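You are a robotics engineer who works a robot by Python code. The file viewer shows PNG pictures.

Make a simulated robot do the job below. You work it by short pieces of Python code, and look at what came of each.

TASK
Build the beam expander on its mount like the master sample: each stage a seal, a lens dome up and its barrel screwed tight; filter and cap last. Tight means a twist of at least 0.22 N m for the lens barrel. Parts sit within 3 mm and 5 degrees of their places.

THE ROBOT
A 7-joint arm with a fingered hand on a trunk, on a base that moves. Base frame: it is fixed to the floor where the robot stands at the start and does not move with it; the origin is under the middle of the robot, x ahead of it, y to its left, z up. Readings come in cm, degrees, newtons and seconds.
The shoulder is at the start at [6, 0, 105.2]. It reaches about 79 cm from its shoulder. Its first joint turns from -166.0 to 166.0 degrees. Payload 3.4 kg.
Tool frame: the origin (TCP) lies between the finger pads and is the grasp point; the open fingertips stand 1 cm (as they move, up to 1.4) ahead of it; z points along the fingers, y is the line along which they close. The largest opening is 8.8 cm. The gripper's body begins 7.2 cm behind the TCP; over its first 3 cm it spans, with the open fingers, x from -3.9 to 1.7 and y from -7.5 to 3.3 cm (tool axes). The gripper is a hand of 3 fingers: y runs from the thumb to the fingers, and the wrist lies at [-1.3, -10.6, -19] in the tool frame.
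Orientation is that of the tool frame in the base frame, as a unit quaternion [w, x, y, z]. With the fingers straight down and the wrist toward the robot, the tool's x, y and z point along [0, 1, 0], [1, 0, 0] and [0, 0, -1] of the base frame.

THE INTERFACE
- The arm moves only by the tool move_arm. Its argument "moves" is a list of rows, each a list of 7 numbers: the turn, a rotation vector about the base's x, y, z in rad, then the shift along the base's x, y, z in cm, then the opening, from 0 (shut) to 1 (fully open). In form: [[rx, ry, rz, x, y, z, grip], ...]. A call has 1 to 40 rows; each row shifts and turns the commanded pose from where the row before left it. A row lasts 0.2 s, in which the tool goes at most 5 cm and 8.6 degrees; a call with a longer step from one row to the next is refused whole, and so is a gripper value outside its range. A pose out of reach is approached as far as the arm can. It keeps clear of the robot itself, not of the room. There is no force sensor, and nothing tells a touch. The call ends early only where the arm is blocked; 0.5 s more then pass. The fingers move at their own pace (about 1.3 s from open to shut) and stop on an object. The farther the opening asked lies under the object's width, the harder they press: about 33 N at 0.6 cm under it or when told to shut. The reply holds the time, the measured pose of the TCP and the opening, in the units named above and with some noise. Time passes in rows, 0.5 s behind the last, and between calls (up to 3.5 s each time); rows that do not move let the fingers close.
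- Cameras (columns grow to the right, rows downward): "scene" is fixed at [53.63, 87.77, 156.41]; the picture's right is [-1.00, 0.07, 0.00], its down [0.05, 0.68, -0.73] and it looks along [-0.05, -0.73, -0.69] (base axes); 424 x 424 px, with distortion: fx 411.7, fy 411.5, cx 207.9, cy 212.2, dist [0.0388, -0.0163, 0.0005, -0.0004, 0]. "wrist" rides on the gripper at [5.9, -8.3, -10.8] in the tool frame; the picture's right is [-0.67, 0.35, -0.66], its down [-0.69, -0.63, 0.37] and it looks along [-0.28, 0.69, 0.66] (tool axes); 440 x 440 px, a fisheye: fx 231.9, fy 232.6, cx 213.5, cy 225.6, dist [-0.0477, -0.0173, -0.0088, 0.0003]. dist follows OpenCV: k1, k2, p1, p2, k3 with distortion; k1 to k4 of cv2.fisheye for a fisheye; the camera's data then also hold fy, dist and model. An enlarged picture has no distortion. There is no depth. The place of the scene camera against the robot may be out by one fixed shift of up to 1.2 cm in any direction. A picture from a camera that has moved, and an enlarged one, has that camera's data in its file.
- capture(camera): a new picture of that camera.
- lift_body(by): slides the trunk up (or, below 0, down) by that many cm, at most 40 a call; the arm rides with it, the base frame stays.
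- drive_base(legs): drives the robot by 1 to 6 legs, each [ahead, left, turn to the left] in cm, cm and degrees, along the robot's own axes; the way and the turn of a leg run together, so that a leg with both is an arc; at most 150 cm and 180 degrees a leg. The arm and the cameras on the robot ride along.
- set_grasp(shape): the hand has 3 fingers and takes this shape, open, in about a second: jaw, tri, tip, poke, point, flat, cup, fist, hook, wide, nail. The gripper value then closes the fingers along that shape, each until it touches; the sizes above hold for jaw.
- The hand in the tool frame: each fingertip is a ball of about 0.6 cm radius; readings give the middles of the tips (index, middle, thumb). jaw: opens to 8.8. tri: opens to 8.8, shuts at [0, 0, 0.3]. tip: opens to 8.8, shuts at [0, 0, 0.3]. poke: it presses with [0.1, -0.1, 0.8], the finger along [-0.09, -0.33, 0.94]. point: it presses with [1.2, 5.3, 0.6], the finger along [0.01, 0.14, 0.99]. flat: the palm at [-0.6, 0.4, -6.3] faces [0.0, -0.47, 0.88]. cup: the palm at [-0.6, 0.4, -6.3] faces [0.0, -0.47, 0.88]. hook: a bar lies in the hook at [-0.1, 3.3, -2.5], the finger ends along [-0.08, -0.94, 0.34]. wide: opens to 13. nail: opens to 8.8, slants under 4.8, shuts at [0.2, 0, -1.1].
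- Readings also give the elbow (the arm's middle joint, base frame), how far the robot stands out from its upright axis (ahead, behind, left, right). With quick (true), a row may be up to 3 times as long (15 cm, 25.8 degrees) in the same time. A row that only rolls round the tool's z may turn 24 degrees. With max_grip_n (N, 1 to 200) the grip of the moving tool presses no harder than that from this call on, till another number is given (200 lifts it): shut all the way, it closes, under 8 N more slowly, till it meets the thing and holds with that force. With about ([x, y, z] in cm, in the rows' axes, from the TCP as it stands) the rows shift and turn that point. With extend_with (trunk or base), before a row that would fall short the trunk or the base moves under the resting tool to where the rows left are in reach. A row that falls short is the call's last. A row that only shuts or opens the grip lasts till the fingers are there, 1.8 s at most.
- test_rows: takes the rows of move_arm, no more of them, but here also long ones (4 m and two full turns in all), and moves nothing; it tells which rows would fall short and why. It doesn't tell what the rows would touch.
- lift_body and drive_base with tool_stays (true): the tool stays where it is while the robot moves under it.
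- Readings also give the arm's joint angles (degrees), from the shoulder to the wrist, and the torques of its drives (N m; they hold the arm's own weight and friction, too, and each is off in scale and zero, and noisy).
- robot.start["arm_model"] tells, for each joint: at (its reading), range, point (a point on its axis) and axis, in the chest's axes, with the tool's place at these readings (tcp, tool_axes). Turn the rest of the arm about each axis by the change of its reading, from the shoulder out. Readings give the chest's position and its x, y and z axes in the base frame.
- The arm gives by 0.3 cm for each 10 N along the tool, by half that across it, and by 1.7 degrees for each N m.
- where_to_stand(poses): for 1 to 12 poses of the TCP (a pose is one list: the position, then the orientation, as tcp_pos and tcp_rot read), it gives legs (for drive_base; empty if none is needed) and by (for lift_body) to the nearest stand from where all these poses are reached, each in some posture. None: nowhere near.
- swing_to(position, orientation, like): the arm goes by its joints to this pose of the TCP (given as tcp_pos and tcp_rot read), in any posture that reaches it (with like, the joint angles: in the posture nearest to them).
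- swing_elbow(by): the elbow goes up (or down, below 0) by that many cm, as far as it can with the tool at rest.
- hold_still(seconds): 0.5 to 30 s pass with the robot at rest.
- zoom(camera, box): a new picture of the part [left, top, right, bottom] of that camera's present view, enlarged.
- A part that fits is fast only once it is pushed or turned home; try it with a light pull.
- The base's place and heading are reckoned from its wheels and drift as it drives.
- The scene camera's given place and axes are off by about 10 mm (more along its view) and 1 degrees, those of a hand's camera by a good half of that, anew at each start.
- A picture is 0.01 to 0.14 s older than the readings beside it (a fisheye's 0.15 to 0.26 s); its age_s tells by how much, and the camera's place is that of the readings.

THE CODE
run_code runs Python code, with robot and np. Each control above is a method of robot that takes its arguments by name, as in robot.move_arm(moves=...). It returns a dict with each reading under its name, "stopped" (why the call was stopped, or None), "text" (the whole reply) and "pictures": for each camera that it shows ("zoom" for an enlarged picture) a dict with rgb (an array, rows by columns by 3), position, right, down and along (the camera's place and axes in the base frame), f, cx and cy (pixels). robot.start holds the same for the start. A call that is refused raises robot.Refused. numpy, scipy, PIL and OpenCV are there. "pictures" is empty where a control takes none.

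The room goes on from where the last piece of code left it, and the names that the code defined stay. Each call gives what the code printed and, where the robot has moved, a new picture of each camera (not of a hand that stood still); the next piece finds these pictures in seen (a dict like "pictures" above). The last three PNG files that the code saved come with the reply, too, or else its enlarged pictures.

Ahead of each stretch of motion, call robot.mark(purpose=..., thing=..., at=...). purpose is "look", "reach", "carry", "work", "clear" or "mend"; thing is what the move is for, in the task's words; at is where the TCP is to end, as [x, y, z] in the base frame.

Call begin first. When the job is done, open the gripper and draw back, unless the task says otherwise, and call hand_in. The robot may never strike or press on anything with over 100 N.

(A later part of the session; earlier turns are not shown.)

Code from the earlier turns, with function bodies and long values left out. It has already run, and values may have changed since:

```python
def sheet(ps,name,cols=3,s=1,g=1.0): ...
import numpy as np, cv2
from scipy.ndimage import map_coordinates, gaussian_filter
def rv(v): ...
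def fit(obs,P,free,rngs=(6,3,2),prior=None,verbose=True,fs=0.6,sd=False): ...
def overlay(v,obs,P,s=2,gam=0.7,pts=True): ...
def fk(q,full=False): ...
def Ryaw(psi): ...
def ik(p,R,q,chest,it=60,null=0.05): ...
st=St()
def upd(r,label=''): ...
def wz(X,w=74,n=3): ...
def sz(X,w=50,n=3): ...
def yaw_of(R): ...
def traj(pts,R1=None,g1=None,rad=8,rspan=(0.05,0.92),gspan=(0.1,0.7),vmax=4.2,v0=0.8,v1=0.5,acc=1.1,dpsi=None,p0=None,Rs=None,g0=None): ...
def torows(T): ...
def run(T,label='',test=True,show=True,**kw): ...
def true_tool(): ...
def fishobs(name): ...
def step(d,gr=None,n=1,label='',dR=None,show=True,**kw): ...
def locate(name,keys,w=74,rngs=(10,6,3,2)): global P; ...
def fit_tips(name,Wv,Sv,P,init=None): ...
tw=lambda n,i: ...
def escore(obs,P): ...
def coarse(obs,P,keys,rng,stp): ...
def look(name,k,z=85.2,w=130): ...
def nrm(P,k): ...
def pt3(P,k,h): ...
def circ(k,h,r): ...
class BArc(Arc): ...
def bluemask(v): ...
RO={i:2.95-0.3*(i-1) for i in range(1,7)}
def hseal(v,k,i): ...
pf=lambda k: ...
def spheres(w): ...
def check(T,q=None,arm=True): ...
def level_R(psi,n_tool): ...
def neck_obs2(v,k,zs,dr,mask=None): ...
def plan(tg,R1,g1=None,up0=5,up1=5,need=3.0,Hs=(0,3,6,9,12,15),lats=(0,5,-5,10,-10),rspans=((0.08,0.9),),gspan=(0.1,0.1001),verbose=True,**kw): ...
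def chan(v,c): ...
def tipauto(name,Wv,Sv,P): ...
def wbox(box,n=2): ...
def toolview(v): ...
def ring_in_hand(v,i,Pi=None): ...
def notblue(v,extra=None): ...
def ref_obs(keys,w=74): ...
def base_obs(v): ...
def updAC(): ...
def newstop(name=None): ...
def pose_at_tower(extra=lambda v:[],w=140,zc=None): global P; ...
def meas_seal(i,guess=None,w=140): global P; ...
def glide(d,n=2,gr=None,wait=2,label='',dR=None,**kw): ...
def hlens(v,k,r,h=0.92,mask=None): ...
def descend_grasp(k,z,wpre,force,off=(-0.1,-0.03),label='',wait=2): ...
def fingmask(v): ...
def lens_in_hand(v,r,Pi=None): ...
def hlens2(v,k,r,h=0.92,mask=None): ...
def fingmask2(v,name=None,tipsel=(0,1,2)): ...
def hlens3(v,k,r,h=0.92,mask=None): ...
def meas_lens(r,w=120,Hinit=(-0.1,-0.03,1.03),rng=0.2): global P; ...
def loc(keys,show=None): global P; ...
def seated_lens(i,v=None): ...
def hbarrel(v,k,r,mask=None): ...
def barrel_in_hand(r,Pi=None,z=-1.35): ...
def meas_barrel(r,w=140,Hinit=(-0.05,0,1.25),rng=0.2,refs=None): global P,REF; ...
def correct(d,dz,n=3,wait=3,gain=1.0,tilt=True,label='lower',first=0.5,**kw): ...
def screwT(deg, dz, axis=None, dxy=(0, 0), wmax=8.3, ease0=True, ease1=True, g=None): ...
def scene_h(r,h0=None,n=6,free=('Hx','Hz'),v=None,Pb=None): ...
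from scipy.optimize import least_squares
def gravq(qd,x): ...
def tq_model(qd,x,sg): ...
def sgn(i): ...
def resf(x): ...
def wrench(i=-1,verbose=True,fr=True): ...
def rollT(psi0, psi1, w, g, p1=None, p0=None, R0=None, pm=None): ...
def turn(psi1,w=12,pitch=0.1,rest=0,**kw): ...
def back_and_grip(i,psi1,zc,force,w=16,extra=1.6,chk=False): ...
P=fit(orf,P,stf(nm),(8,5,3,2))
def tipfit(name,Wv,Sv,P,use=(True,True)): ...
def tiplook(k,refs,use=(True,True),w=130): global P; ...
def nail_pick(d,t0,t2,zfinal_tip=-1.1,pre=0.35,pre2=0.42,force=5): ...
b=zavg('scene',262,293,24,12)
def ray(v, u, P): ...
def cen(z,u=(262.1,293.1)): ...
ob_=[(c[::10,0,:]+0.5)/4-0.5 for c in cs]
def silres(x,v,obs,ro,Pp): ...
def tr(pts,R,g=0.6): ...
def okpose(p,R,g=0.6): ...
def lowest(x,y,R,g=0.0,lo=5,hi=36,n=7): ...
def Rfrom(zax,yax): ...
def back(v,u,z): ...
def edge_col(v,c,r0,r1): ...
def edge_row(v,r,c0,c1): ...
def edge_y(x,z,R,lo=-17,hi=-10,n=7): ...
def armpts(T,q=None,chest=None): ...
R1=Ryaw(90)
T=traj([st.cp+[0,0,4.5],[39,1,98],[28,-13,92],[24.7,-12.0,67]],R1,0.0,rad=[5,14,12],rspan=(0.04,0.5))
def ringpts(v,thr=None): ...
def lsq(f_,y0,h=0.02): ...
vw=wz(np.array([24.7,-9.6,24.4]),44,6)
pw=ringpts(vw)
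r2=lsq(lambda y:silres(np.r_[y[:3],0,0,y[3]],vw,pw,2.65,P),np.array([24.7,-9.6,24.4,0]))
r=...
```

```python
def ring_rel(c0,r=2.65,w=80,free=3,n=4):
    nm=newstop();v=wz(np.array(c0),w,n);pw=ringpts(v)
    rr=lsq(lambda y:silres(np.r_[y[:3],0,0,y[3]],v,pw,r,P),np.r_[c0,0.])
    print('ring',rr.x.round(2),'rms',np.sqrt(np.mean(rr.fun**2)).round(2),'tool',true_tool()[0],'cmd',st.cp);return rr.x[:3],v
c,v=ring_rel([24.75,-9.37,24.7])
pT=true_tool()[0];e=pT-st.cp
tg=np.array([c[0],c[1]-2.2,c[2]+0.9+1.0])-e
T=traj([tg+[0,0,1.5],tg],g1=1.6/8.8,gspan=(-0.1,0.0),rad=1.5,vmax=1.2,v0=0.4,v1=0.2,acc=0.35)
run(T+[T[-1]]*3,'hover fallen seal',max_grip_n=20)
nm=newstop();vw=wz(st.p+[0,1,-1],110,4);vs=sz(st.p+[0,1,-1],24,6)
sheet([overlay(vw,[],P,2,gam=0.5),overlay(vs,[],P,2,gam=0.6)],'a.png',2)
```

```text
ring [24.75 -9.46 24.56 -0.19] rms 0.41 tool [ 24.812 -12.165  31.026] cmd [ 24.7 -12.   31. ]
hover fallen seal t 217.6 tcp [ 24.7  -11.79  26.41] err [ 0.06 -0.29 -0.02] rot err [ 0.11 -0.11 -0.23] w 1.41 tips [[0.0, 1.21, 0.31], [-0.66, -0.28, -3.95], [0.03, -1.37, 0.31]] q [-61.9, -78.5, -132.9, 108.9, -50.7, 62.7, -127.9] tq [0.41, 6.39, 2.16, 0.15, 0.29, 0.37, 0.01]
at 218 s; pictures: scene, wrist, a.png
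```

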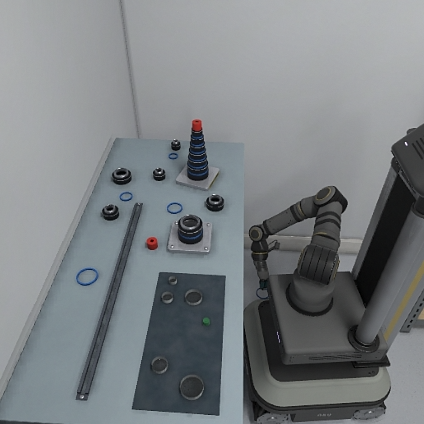

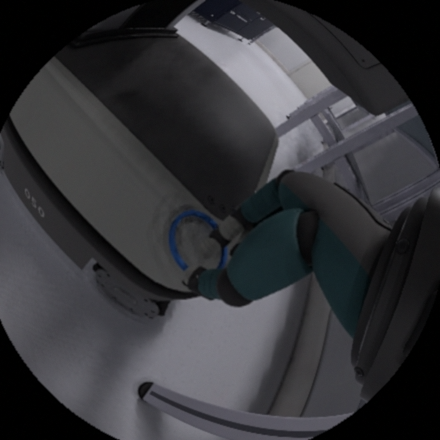

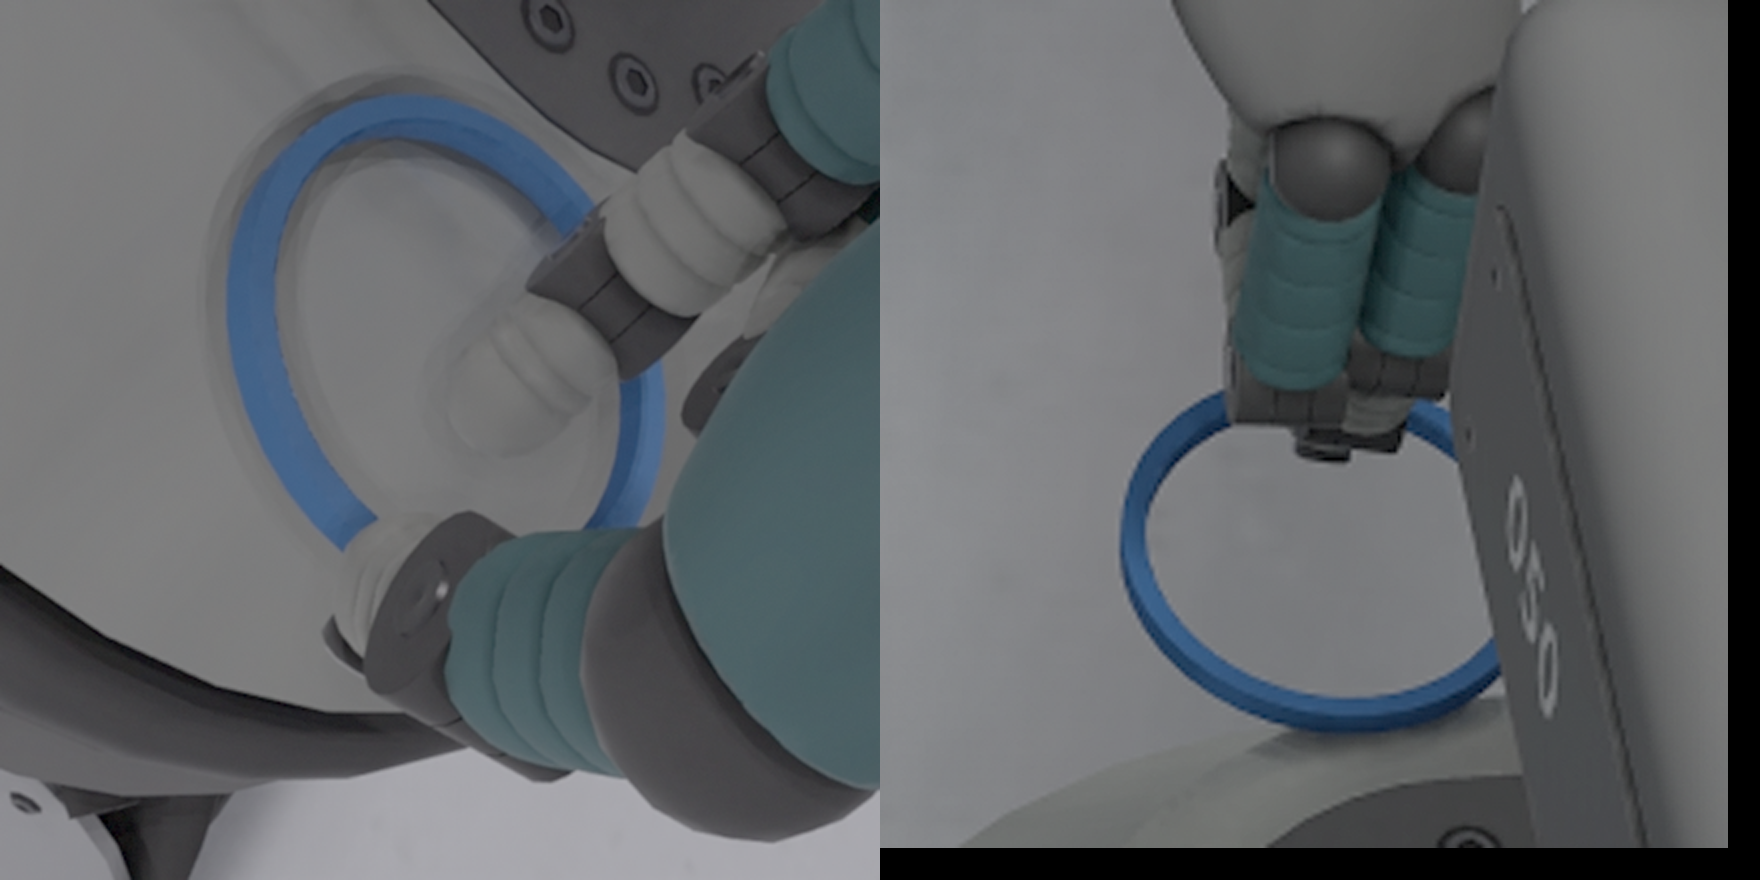

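```python
def ring_tool(i,init,bx=None,free='xyz',n=4,rng=0.4,show=True):
    v=wbox(bx or [140,190,260,310],n);v['rgb']=np.clip(v['rgb']*(110/np.median(v['rgb'])),0,255);q=toolview(v);Pq=dict(P)
    Pq.update(Hx=init[0],Hy=-init[1],Hz=-init[2],Ha=0,Hb=0);o=hseal(q,'H',i)
    if rng: Pq=coarse(o,Pq,['Hx','Hy','Hz'],rng,0.1)
    Pq=fit(o,Pq,['H'+c for c in free],(10,6,3,2),verbose=False,sd=True)
    out=np.array([Pq['Hx'],-Pq['Hy'],-Pq['Hz']])
    print('ring bottom centre in tool',out.round(3),'tilt',round(Pq['Ha'],2),round(Pq['Hb'],2),'sd',[round(x,3) for x in Pq['_sd'].values()])
    ring_tool.img=overlay(q,o,Pq,2,gam=0.8);ring_tool.P=Pq
    if show: sheet([ring_tool.img],'a.png',1)
    return out
rt=ring_tool(2,[0,2.3,1.85])
def reach_ok(pts,g=None):
    T=[(np.array(p,float),st.cR,st.g if g is None else g) for p in pts];return robot.test_rows(moves=torows(T))['text'].startswith('every')
for y in (-11.5,-12.5,-13,-13.3,-13.6,-13.9,-14.2,-14.5):
    lo,hi=24.0,26.3
    for _ in range(7):
        m=(lo+hi)/2
        if reach_ok([[st.cp[0],y,26.3],[st.cp[0],y,m]]): hi=m
        else: lo=m
    print(y,round(hi,2))
print(st.cp)
```

```text
ring bottom centre in tool [0.069 2.243 1.91 ] tilt 0 0 sd [0.008, 0.02, 0.022]
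-11.5 25.62
-12.5 25.62
-13 25.6
-13.3 25.55
-13.6 25.33
-13.9 25.04
-14.2 24.47
-14.5 24.07
[ 24.635 -11.497  26.435]
at 218 s; pictures: scene, wrist, a.png
```

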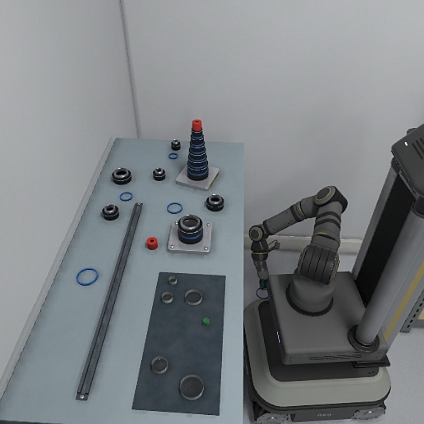

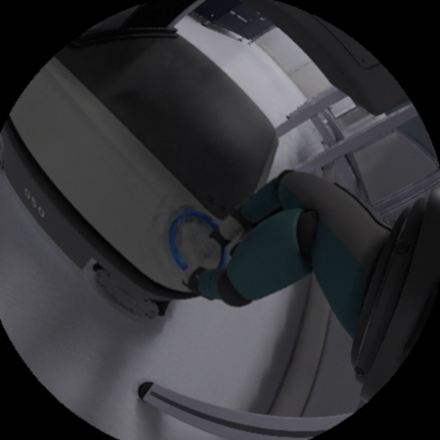

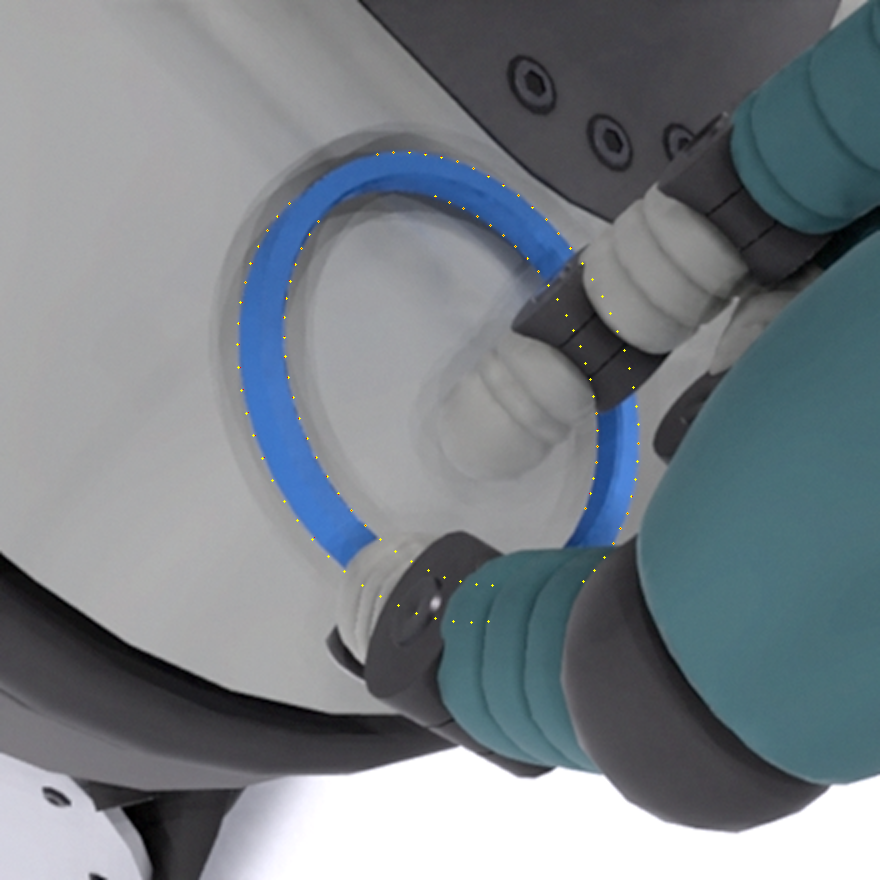

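```python
x=st.cp[0]-0.06;g_=1.0/8.8
pts=[(-11.65,26.25),(-11.75,25.95),(-11.8,25.72),(-12.0,25.66),(-12.35,25.66),(-12.7,25.66),(-12.95,25.65),(-13.05,25.64),(-13.05,25.64),(-13.05,25.64)]
T=[(np.array([x,y,z]),st.cR,g_) for y,z in pts]
run(T,'draw out');wrench()
rt=ring_tool(2,[0,2.6,1.1])
for y in (-13.2,-13.4,-13.5,-13.6,-13.7,-13.8,-13.9):
    lo,hi=24.0,25.7
    for _ in range(6):
        m=(lo+hi)/2
        if reach_ok([[st.cp[0],y,25.7],[st.cp[0],y,m]]): hi=m
        else: lo=m
    print(y,round(hi,2))
```

```text
NOT RUN would fall short: row 5 (row 5: the arm would meet the robot's body; short by 0.4 cm and 0.0 degrees; no clear posture reaches the last pose from here; it does with the base 7.1 cm ahead and 7.1 to the left; it does with the tool turned by [11.0, 11.0, 0.0] degrees about the base axes; with extend_with the robot looks for a place from which the rows are in reach)
fingertips at the last pose, as now bent (base frame): [[24.6, -12.0, 25.3], [25.3, -13.6, 29.5], [24.6, -14.6, 25.3]]
77 hover fallen seal excess [0.15 0.5  0.22 0.21 0.   0.06 0.01] F [-0.1 -0.2  1.2] M [-0.04   0.001  0.006] sd [0.36 0.36 0.52 0.07 0.07 0.05]
ring bottom centre in tool [0.069 2.241 1.908] tilt 0 0 sd [0.008, 0.02, 0.021]
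-13.2 25.7
-13.4 25.7
-13.5 25.41
-13.6 25.3
-13.7 25.22
-13.8 25.09
-13.9 25.01
at 218 s; pictures: scene, wrist, a.png
```

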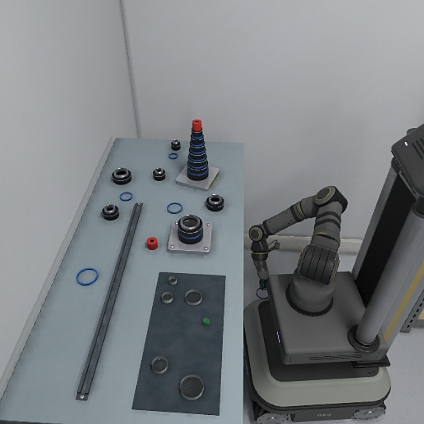

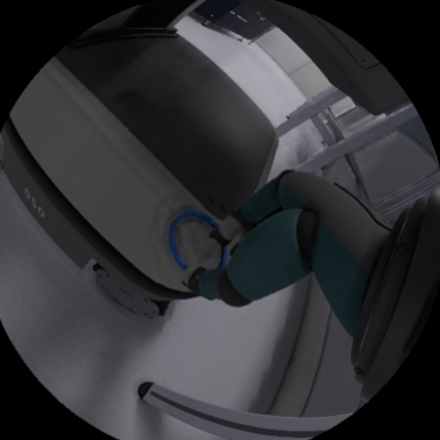

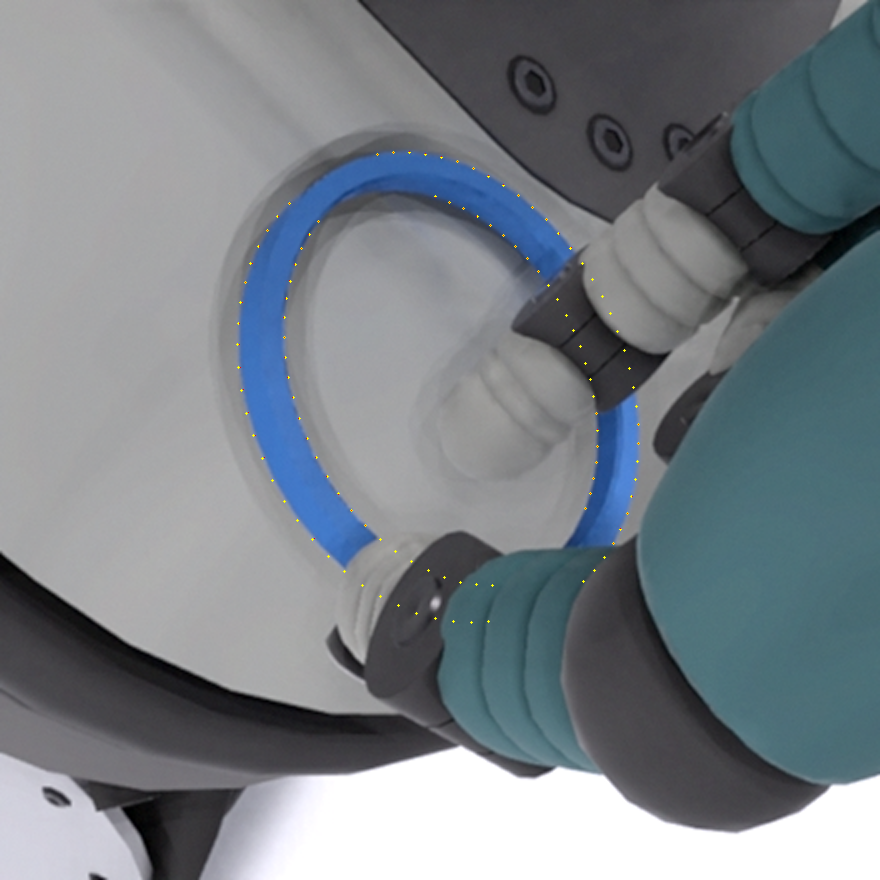

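```python
def rtxt(pts,g=None):
    T=[(np.array(p,float),st.cR,st.g if g is None else g) for p in pts];return robot.test_rows(moves=torows(T))['text'].split('\n')[0][:110]
for z in (25.68,25.72,25.76,25.8,25.85,25.9,26.0):
    print(z,rtxt([[x,-11.7,26.2],[x,-11.78,z]]+[[x,y,z] for y in (-12.0,-12.35,-12.7,-13.05,-13.4)]))
print(rtxt([[x,-11.7,26.2],[x,-11.7,25.2]]),rtxt([[x,-11.7,26.2],[x,-11.7,25.9],[x,-11.7,25.7],[x,-11.7,25.5],[x,-11.7,25.3]]))
```

```text
25.68 would fall short: row 5 (row 5: the arm would meet the robot's body; short by 0.3 cm and 0.0 degrees; no clear
25.72 every row is in reach
25.76 every row is in reach
25.8 every row is in reach
25.85 every row is in reach
25.9 every row is in reach
26.0 every row is in reach
would fall short: row 2 (row 2: the arm would meet the robot's body; short by 0.7 cm and 0.0 degrees; no clear every row is in reach
at 218 s; pictures: scene, wrist
```

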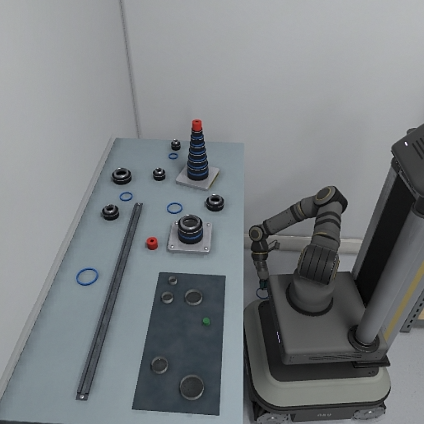

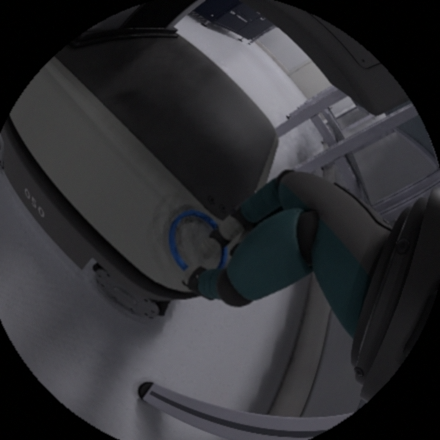

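```python
T=[(np.array([x,y,z]),st.cR,g_) for y,z in [(-11.65,26.25),(-11.76,25.95),(-11.8,25.8)]]
run(T,'astride')
zl=None
for z in np.arange(25.62,25.9,0.02):
    if rtxt([[x,-11.85,z]]+[[x,y,z] for y in (-12.3,-12.8,-13.3)]).startswith('every'): zl=z;break
print('lateral limit',zl)
zl+=0.01
T=[(np.array([x,y,zl]),st.cR,g_) for y in (-11.9,-12.2,-12.55,-12.85,-13.05,-13.1,-13.1,-13.1)]
run(T,'draw out');wrench()
rt=ring_tool(2,[0,2.6,1.2])
```

```text
astride t 218.5 tcp [ 24.63 -12.02  25.91] err [ 0.05 -0.22  0.11] rot err [ 0.11 -0.11 -0.23] w 0.81 tips [[0.14, 0.87, 0.35], [-0.79, -0.35, -3.96], [0.01, -0.96, 0.34]] q [-62.2, -79.4, -133.4, 107.6, -51.0, 62.7, -128.5] tq [0.33, 6.23, 2.17, 0.12, 0.22, 0.31, 0.02]
lateral limit 25.62
draw out t 220.1 tcp [ 24.62 -13.17  25.94] err [ 0.04 -0.07  0.31] rot err [ 0.11 -0.11 -0.23] w 0.92 tips [[0.11, 1.07, 0.35], [-0.79, -0.35, -3.96], [-0.04, -1.01, 0.35]] q [-62.6, -79.9, -132.8, 105.1, -50.4, 64.4, -129.7] tq [0.38, 6.67, 2.21, 0.15, 0.23, 0.35, 0.01]
79 draw out excess [ 0.04  0.58  0.02  0.31 -0.07 -0.07  0.01] F [-0.  -0.1  0.2] M [-0.064  0.002 -0.004] sd [0.36 0.36 0.51 0.07 0.07 0.05]
ring bottom centre in tool [-0.016  3.714  1.473] tilt 0 0 sd [0.008, 0.023, 0.022]
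at 220 s; pictures: scene, wrist, a.png
```

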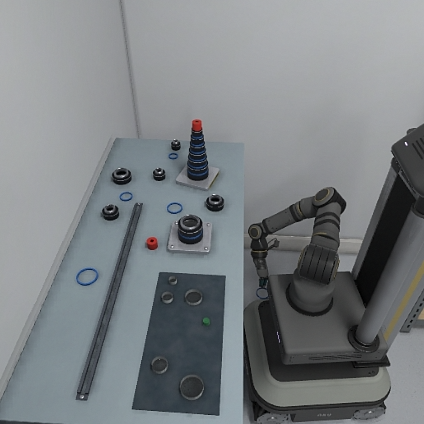

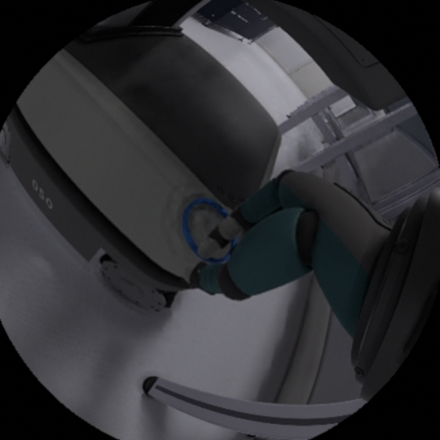

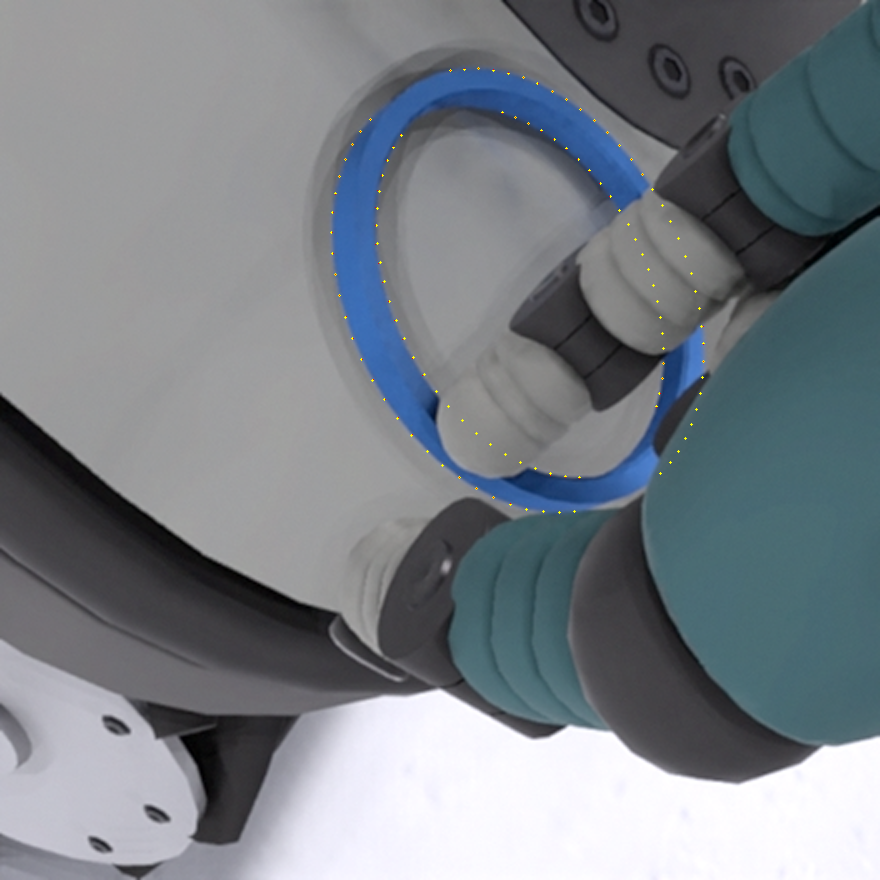

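```python
import re
def tipsat(d,g=None):
    t=robot.test_rows(moves=[[0,0,0,*map(float,d),st.g if g is None else g]])['text'];return np.array(eval(t.split('(base frame): ')[1].split('\n')[0]))
def cmd_tips():
    return np.mean([tipsat([k,-k,k+0.3])-[k,-k,k+0.3] for k in np.arange(0,0.1,0.0125)],0)
ct=cmd_tips();print(ct.round(3))
print('from tips',(ct-st.tips@st.cR.T).round(2),'st.cp',st.cp,'reading',st.p)
for dz in (0.1,0.2,0.3,0.4,0.5): print(dz,rtxt([st.cp+[0,0,-dz]]))
```

```text
[[ 24.506 -12.194  25.581]
 [ 25.294 -13.506  29.881]
 [ 24.606 -14.294  25.581]]
from tips [[ 24.62 -13.26  25.93]
 [ 24.5  -13.16  25.92]
 [ 24.57 -13.28  25.93]] st.cp [ 24.575 -13.1    25.63 ] reading [ 24.62 -13.17  25.94]
0.1 every row is in reach
0.2 every row is in reach
0.3 every row is in reach
0.4 would fall short: row 1 (row 1: the arm would meet the robot's body; short by 0.4 cm and 0.0 degrees; no clear
0.5 would fall short: row 1 (row 1: the arm would meet the robot's body; short by 0.5 cm and 0.0 degrees; no clear
at 220 s; pictures: scene, wrist
```

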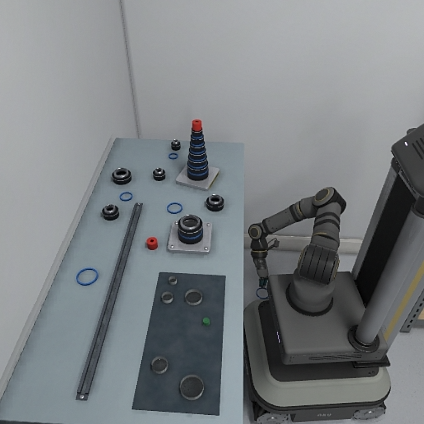

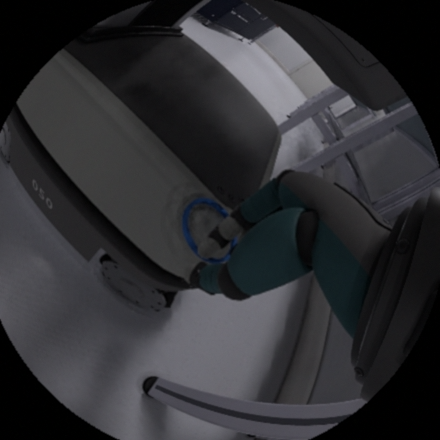

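```python
st.cp=np.array([24.55,-12.96,25.98])
Rt4=rv([np.radians(4),0,0])@st.cR
T=[(np.array([24.56,y,z]),rv([np.radians(a),0,0])@st.cR,gg) for y,z,a,gg in [(-13.1,26.15,1,1.0),(-13.4,26.15,2.5,1.0),(-13.65,26.1,3.6,1.0),(-13.7,26.05,4,1.0),(-13.7,26.05,4,1.0),(-13.7,26.05,4,1.0),(-13.7,26.05,4,1.0)]]
run(T,'open, lean')
def free_down(mx=1.5):
    lo,hi=0.0,mx
    for _ in range(7):
        m=(lo+hi)/2
        if rtxt([st.cp+[0,0,-m]]).startswith('every'): lo=m
        else: hi=m
    return lo-0.3
print('room below',free_down())
def ring_w(init,**kw):
    # ring taken as level in the world; returns its bottom centre from the TCP, in base axes
    v=wbox(kw.get('bx',[140,180,270,310]),4);v['rgb']=np.clip(v['rgb']*(110/np.median(v['rgb'])),0,255);q=toolview(v);Pq=dict(P)
    D=np.diag([1,-1,-1.]);n=D@st.cR.T@np.array([0,0,1.]);c=D@st.cR.T@np.array(init,float)
    Pq.update(Hx=c[0],Hy=c[1],Hz=c[2],Ha=np.degrees(np.arctan2(n[0],n[2])),Hb=np.degrees(np.arctan2(n[1],n[2])));assert np.abs(nrm(Pq,'H')-n).max()<0.003,(nrm(Pq,'H'),n)
    o=hseal(q,'H',2);Pq=coarse(o,Pq,['Hx','Hy','Hz'],0.4,0.1);Pq=fit(o,Pq,['Hx','Hy','Hz']+kw.get('more',[]),(10,6,3,2),verbose=False)
    out=st.cR@D@pt3(Pq,'H',0);print('ring from TCP',out.round(3),'cmd frame',(out+st.cp).round(2),'normal',(st.cR@D@nrm(Pq,'H')).round(3))
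    sheet([overlay(q,o,Pq,2,gam=0.8)],'a.png',1);return out
rw=ring_w([0,4.45,-1.53])
```

```text
open, lean t 221.7 tcp [ 24.75 -13.97  26.05] err [ 0.19 -0.27  0.  ] rot err [ 0.24 -0.11 -0.  ] w 7.5 tips [[0.06, 4.92, 0.14], [-0.79, -0.35, -3.96], [-0.02, -5.04, 0.04]] q [-63.6, -82.8, -132.2, 98.9, -47.5, 70.1, -133.2] tq [0.2, 6.46, 2.22, -0.33, 0.26, 0.39, 0.0]
room below 0.7078125
ring from TCP [-0.029  4.433 -1.495] cmd frame [24.53 -9.27 24.55] normal [ 0. -0.  1.]
at 226 s; pictures: scene, wrist, a.png
```

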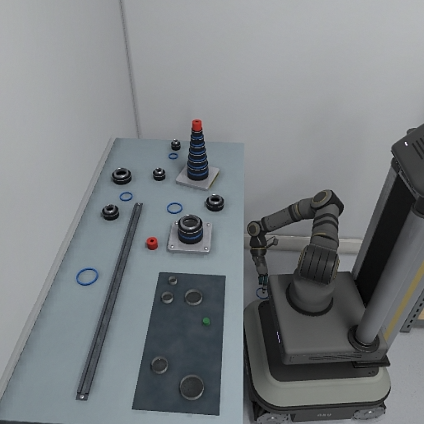

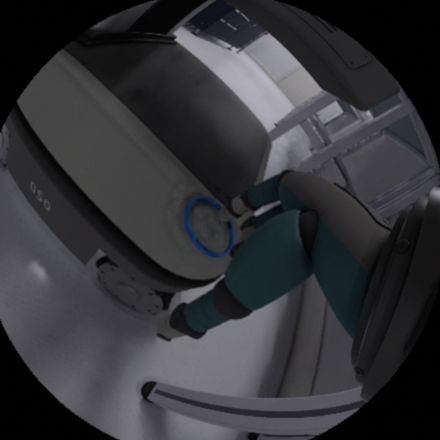

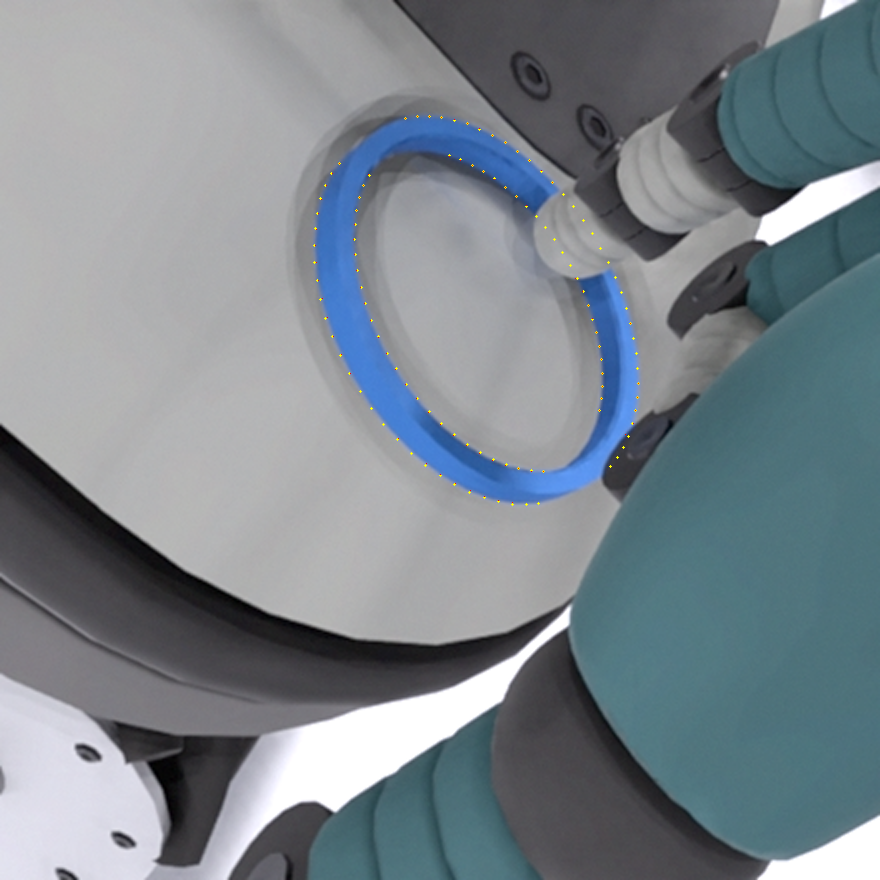

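```python
p=st.cp.copy()
T=[(p+[0,0,-z],st.cR,1.0) for z in (0.2,0.45,0.55)]+[(p+[0,0,-0.55],st.cR,w/8.8) for w in (7.6,6.4,5.2,4.2,3.3,2.5,1.7,1.0,1.0,1.0)]
run(T,'draw out',test=False);wrench()
rw=ring_w([0,3.0,-0.95],more=['Ha','Hb'])
print('room below',free_down())
```

```text
draw out t 233.7 tcp [ 24.64 -13.98  25.46] err [ 0.08 -0.28 -0.04] rot err [ 0.24 -0.11 -0.  ] w 0.98 tips [[0.14, 1.13, 0.33], [-0.81, -0.31, -3.95], [0.0, -1.09, 0.2]] q [-63.9, -83.6, -132.7, 98.2, -47.9, 69.8, -133.5] tq [0.38, 6.68, 2.31, -0.09, 0.29, 0.41, 0.0]
81 draw out excess [ 0.03  0.27  0.21  0.19 -0.    0.02  0.  ] F [ 0.1 -0.1  0.7] M [-0.032  0.016  0.025] sd [0.36 0.37 0.47 0.08 0.07 0.05]
ring from TCP [-0.01   2.723 -0.93 ] cmd frame [ 24.55 -10.98  24.57] normal [-0.001 -0.006  1.   ]
room below 0.20390625
at 234 s; pictures: scene, wrist, a.png
```

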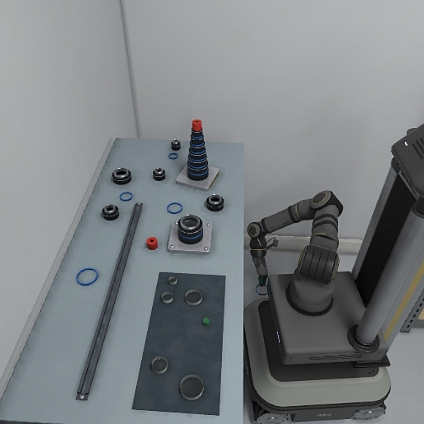

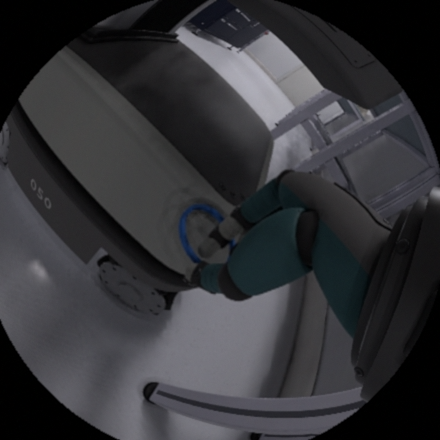

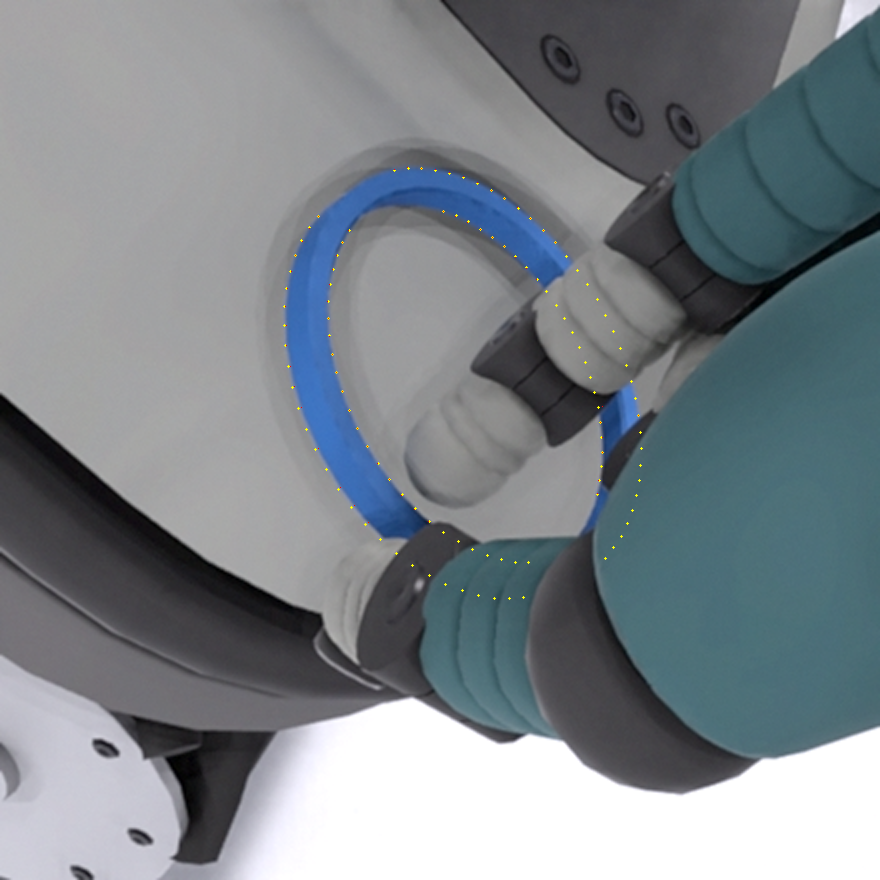

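```python
def room(dy,mx=1.2):
    lo,hi=0.0,mx
    for _ in range(7):
        m=(lo+hi)/2
        if rtxt([st.cp+[0,dy,0],st.cp+[0,dy,-m]]).startswith('every'): lo=m
        else: hi=m
    return round(lo-0.3,2)
rs={dy:room(dy) for dy in (-0.05,-0.1,-0.15,-0.2,-0.25)};print(rs)
dy=-0.12;dz=min(0.37,room(dy)-0.02);print(dz)
p=st.cp.copy()
T=[(p+[0,dy*a,-dz*c],st.cR,st.g) for a,c in ((0.8,0.2),(1,0.6),(1,0.9),(1,1),(1,1),(1,1),(1,1))]
run(T,'dip',test=False)
rw=ring_w([0,2.84,-0.56],more=['Ha','Hb'])
```

```text
{-0.05: 0.22, -0.1: 0.3, -0.15: 0.33, -0.2: 0.57, -0.25: 0.7}
0.27999999999999997
dip t 235.2 tcp [ 24.69 -13.94  25.18] err [ 0.13 -0.12 -0.04] rot err [ 0.24 -0.11 -0.  ] w 1.07 tips [[0.14, 1.13, 0.33], [-0.81, -0.31, -3.95], [0.0, -1.09, 0.2]] q [-64.2, -84.1, -132.9, 97.4, -48.0, 69.9, -133.7] tq [0.45, 6.79, 2.32, -0.02, 0.31, 0.41, 0.0]
ring from TCP [-0.041  2.877 -0.675] cmd frame [ 24.52 -10.94  24.55] normal [-0.002 -0.011  1.   ]
at 235 s; pictures: scene, wrist, a.png
```

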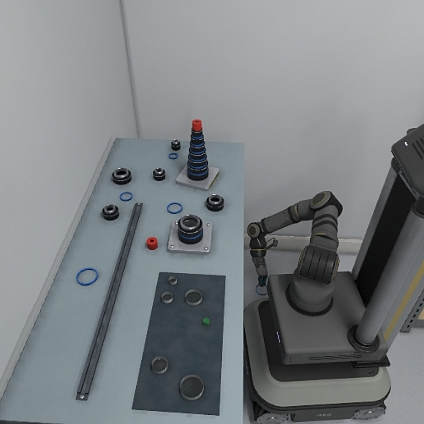

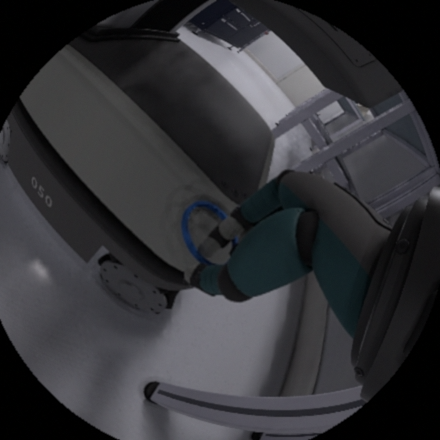

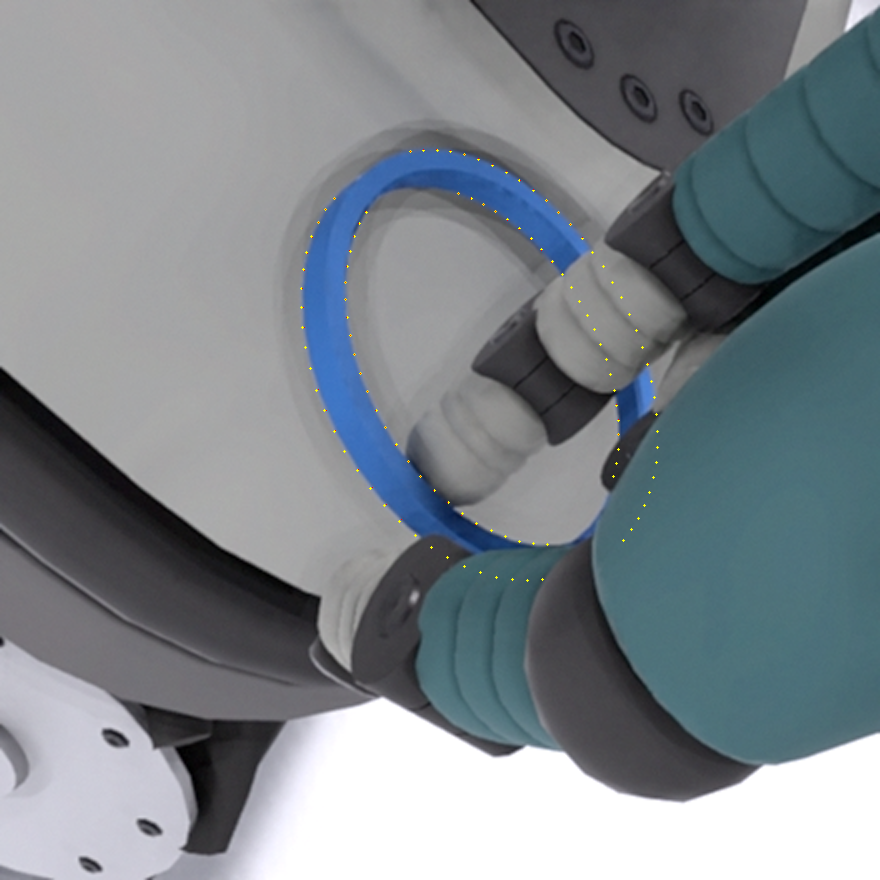

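```python
print(room(-0.08,0.9),room(-0.1,0.9))
p=st.cp.copy()
T=[(p+[0,a,-c],st.cR,st.g) for a,c in ((-0.1,0),(-0.18,0),(-0.18,0),(-0.1,0.03),(-0.1,0.12),(-0.1,0.19),(-0.1,0.19),(-0.1,0.19),(-0.1,0.19))]
run(T,'dip',test=False)
rw=ring_w([0,2.8,-0.5],more=['Ha','Hb'])
```

```text
0.19 0.31
dip t 237.1 tcp [ 24.69 -14.14  24.86] err [ 0.13 -0.22 -0.17] rot err [ 0.24 -0.11 -0.  ] w 1.07 tips [[0.14, 1.13, 0.33], [-0.81, -0.31, -3.95], [0.0, -1.09, 0.2]] q [-64.3, -84.4, -133.0, 97.0, -48.1, 69.9, -133.8] tq [0.44, 6.7, 2.35, -0.16, 0.28, 0.42, 0.01]
ring from TCP [-0.064  2.818 -0.534] cmd frame [ 24.5 -11.1  24.5] normal [-0.    -0.007  1.   ]
at 237 s; pictures: scene, wrist, a.png
```

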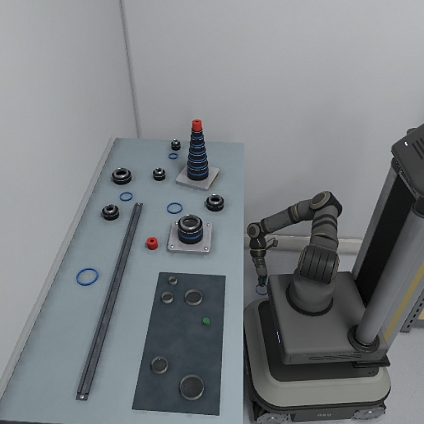

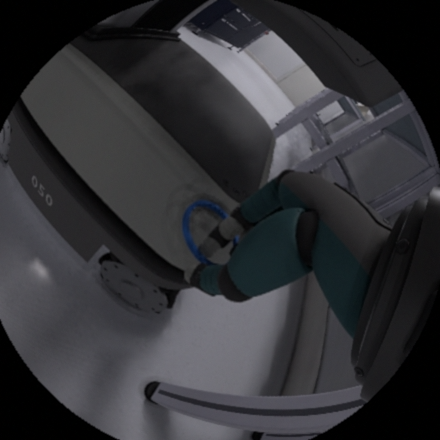

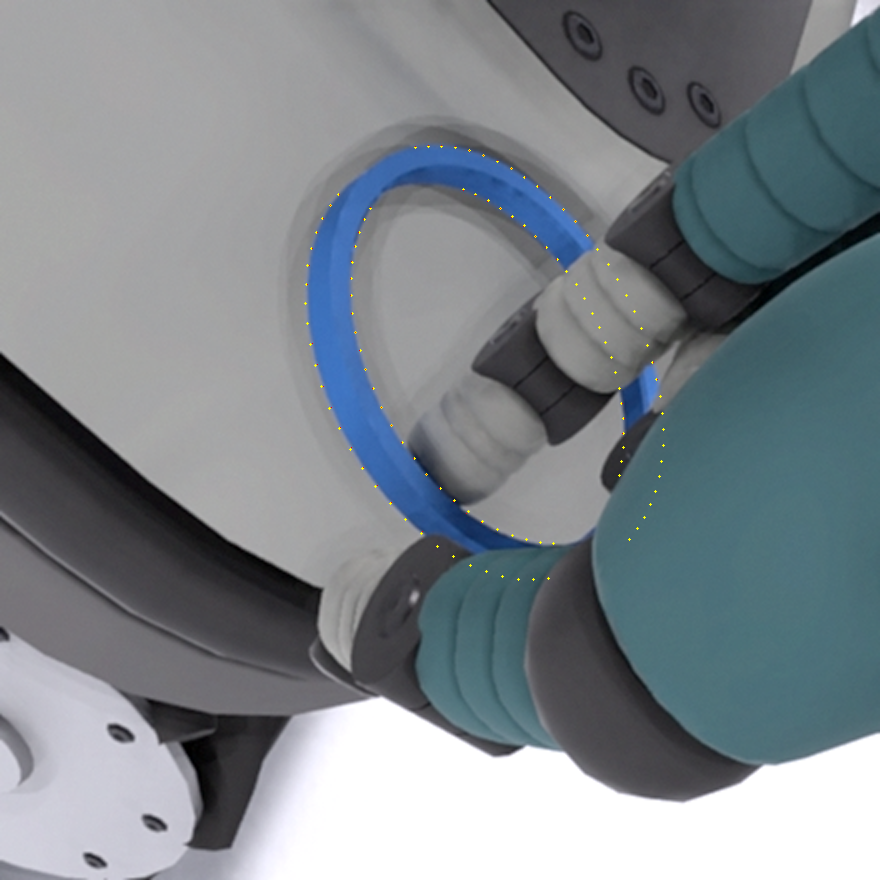

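```python
def hseal2(v,k,i,m=None):
    ro=RO[i];ri=ro-0.3
    if m is None:
        I=np.asarray(v['rgb'],np.float32);bl=(I[...,2]-I[...,0])/(I.mean(2)+10)
        near=cv2.dilate((bl>0.6).astype(np.uint8),np.ones((11,11),np.uint8))
        teal=cv2.dilate((((I[...,1]-I[...,0])/(I.mean(2)+10)>0.25)&((I[...,2]-I[...,1])/(I.mean(2)+10)<0.2)).astype(np.uint8),np.ones((15,15),np.uint8))
        ok=(near>0)&(teal==0);m=lambda e: ok[np.clip(e[:,1].astype(int),0,ok.shape[0]-1),np.clip(e[:,0].astype(int),0,ok.shape[1]-1)]
    return [BArc(v,circ(k,.4,ro),95,265,-1,'b',mask=m),BArc(v,circ(k,0,ro),-70,70,-1,'b',mask=m),
            BArc(v,circ(k,.4,ri),-65,65,1,'b',mask=m),BArc(v,circ(k,0,ri),120,240,1,'b',mask=m)]
def ring_tool(i,init,tilt=(0,0),bx=None,free='xyzab',n=5,rng=0.2,show=True,gain=True):
    v=wbox(bx or [160,190,260,290],n)
    if gain: v['rgb']=np.clip(v['rgb']*(110/np.median(v['rgb'])),0,255)
    q=toolview(v);Pq=dict(P)
    Pq.update(Hx=init[0],Hy=-init[1],Hz=-init[2],Ha=tilt[0],Hb=tilt[1]);o=hseal2(q,'H',i)
    if rng: Pq=coarse(o,Pq,['Hx','Hy','Hz'],rng,0.1)
    Pq=fit(o,Pq,['H'+c for c in free],(10,6,3,2),verbose=False,sd=True)
    D=np.diag([1,-1,-1.]);c=D@pt3(Pq,'H',0);n_=D@nrm(Pq,'H')
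    e=np.array([0,-1.,0]);e-=n_*(e@n_);e/=np.linalg.norm(e);wall=c+(RO[i]-0.15)*e+0.2*n_
    print('ring bottom centre in tool',c.round(3),'tilt',round(Pq['Ha'],2),round(Pq['Hb'],2),'-y wall middle',wall.round(3),'sd',[round(x,3) for x in Pq['_sd'].values()])
    ring_tool.img=overlay(q,o,Pq,2,gam=0.8);ring_tool.P=Pq;ring_tool.n=n_
    if show: sheet([ring_tool.img],'a.png',1)
    return c
c=ring_tool(2,[0.06,2.77,0.72],tilt=(0,-4))
print(st.cR@ring_tool.n)
```

```text
ring bottom centre in tool [0.085 2.698 0.656] tilt -0.16 -3.79 -y wall middle [0.084 0.217 0.292] sd [0.017, 0.047, 0.047, 0.192, 0.235]
[ 0.003 -0.004  1.   ]
at 237 s; pictures: a.png
```

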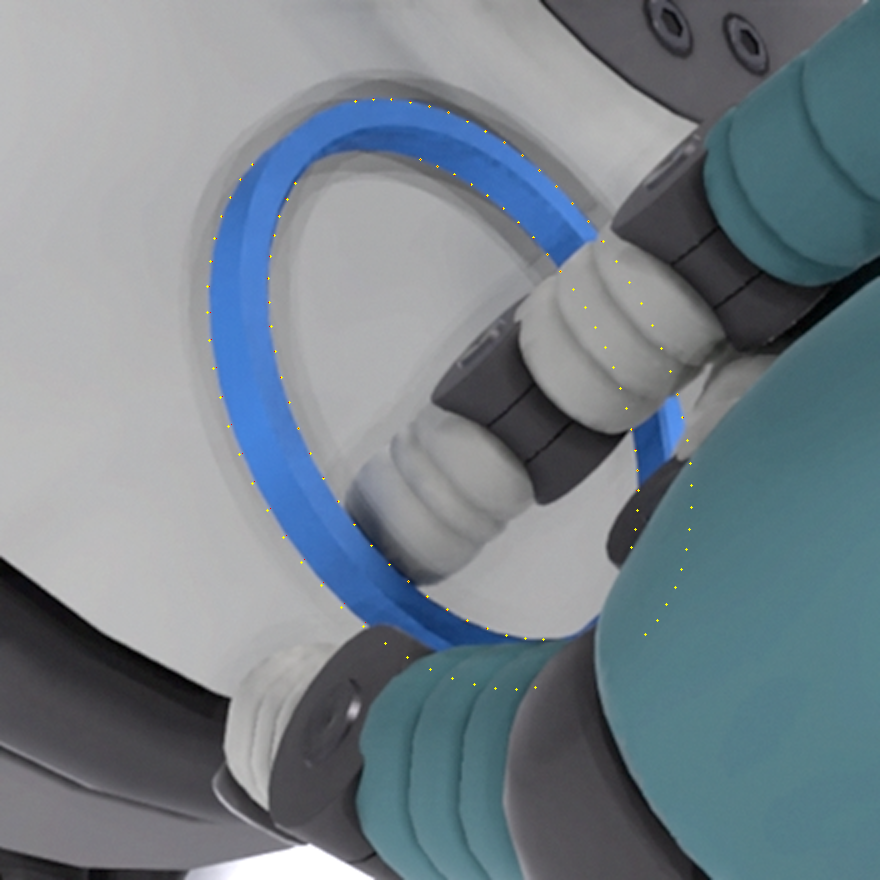

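```python
p=st.cp.copy()
run([(p,st.cR,0.0)]*3,'pinch',test=False,max_grip_n=8)
c1=ring_tool(2,[0.08,2.5,0.66],tilt=(0,-2),rng=0.3);i1=ring_tool.img
if st.w<0.5 and abs(c1[1]-2.5)<0.35 and abs(c1[2]-0.55)<0.45:
    T=[(p+[0,0,z],st.cR,0.0) for z in (0.15,0.5,0.9,1.2,1.3,1.3,1.3,1.3)]
    run(T,'lift',test=False)
    c2=ring_tool(2,c1,tilt=(ring_tool.P['Ha'],ring_tool.P['Hb']))
sheet([i1,ring_tool.img],'a.png',2)
```

```text
pinch t 238.6 tcp [ 24.7  -14.14  24.87] err [ 0.14 -0.22 -0.16] rot err [ 0.24 -0.11 -0.  ] w 0.0 tips [[0.1, 0.39, 0.39], [-0.73, -0.33, -4.54], [-0.1, -0.5, 0.19]] q [-64.3, -84.4, -133.0, 97.0, -48.0, 69.9, -133.8] tq [0.35, 6.84, 2.25, -0.06, 0.24, 0.38, 0.01]
ring bottom centre in tool [0.108 2.617 0.736] tilt 0.61 -4.03 -y wall middle [0.112 0.137 0.361] sd [0.021, 0.066, 0.065, 0.276, 0.294]
lift t 240.3 tcp [ 24.76 -14.17  26.31] err [ 0.2  -0.25 -0.02] rot err [ 0.24 -0.11 -0.  ] w 0.0 tips [[0.08, 0.54, 0.25], [-0.7, -0.29, -4.85], [0.03, -0.51, 0.23]] q [-64.3, -80.4, -132.9, 99.8, -45.1, 69.7, -134.1] tq [0.28, 6.45, 2.24, -0.61, 0.28, 0.44, 0.01]
ring bottom centre in tool [0.184 2.537 0.928] tilt 1.34 -8.53 -y wall middle [0.197 0.094 0.363] sd [0.019, 0.058, 0.058, 0.256, 0.242]
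at 240 s; pictures: scene, wrist, a.png
```

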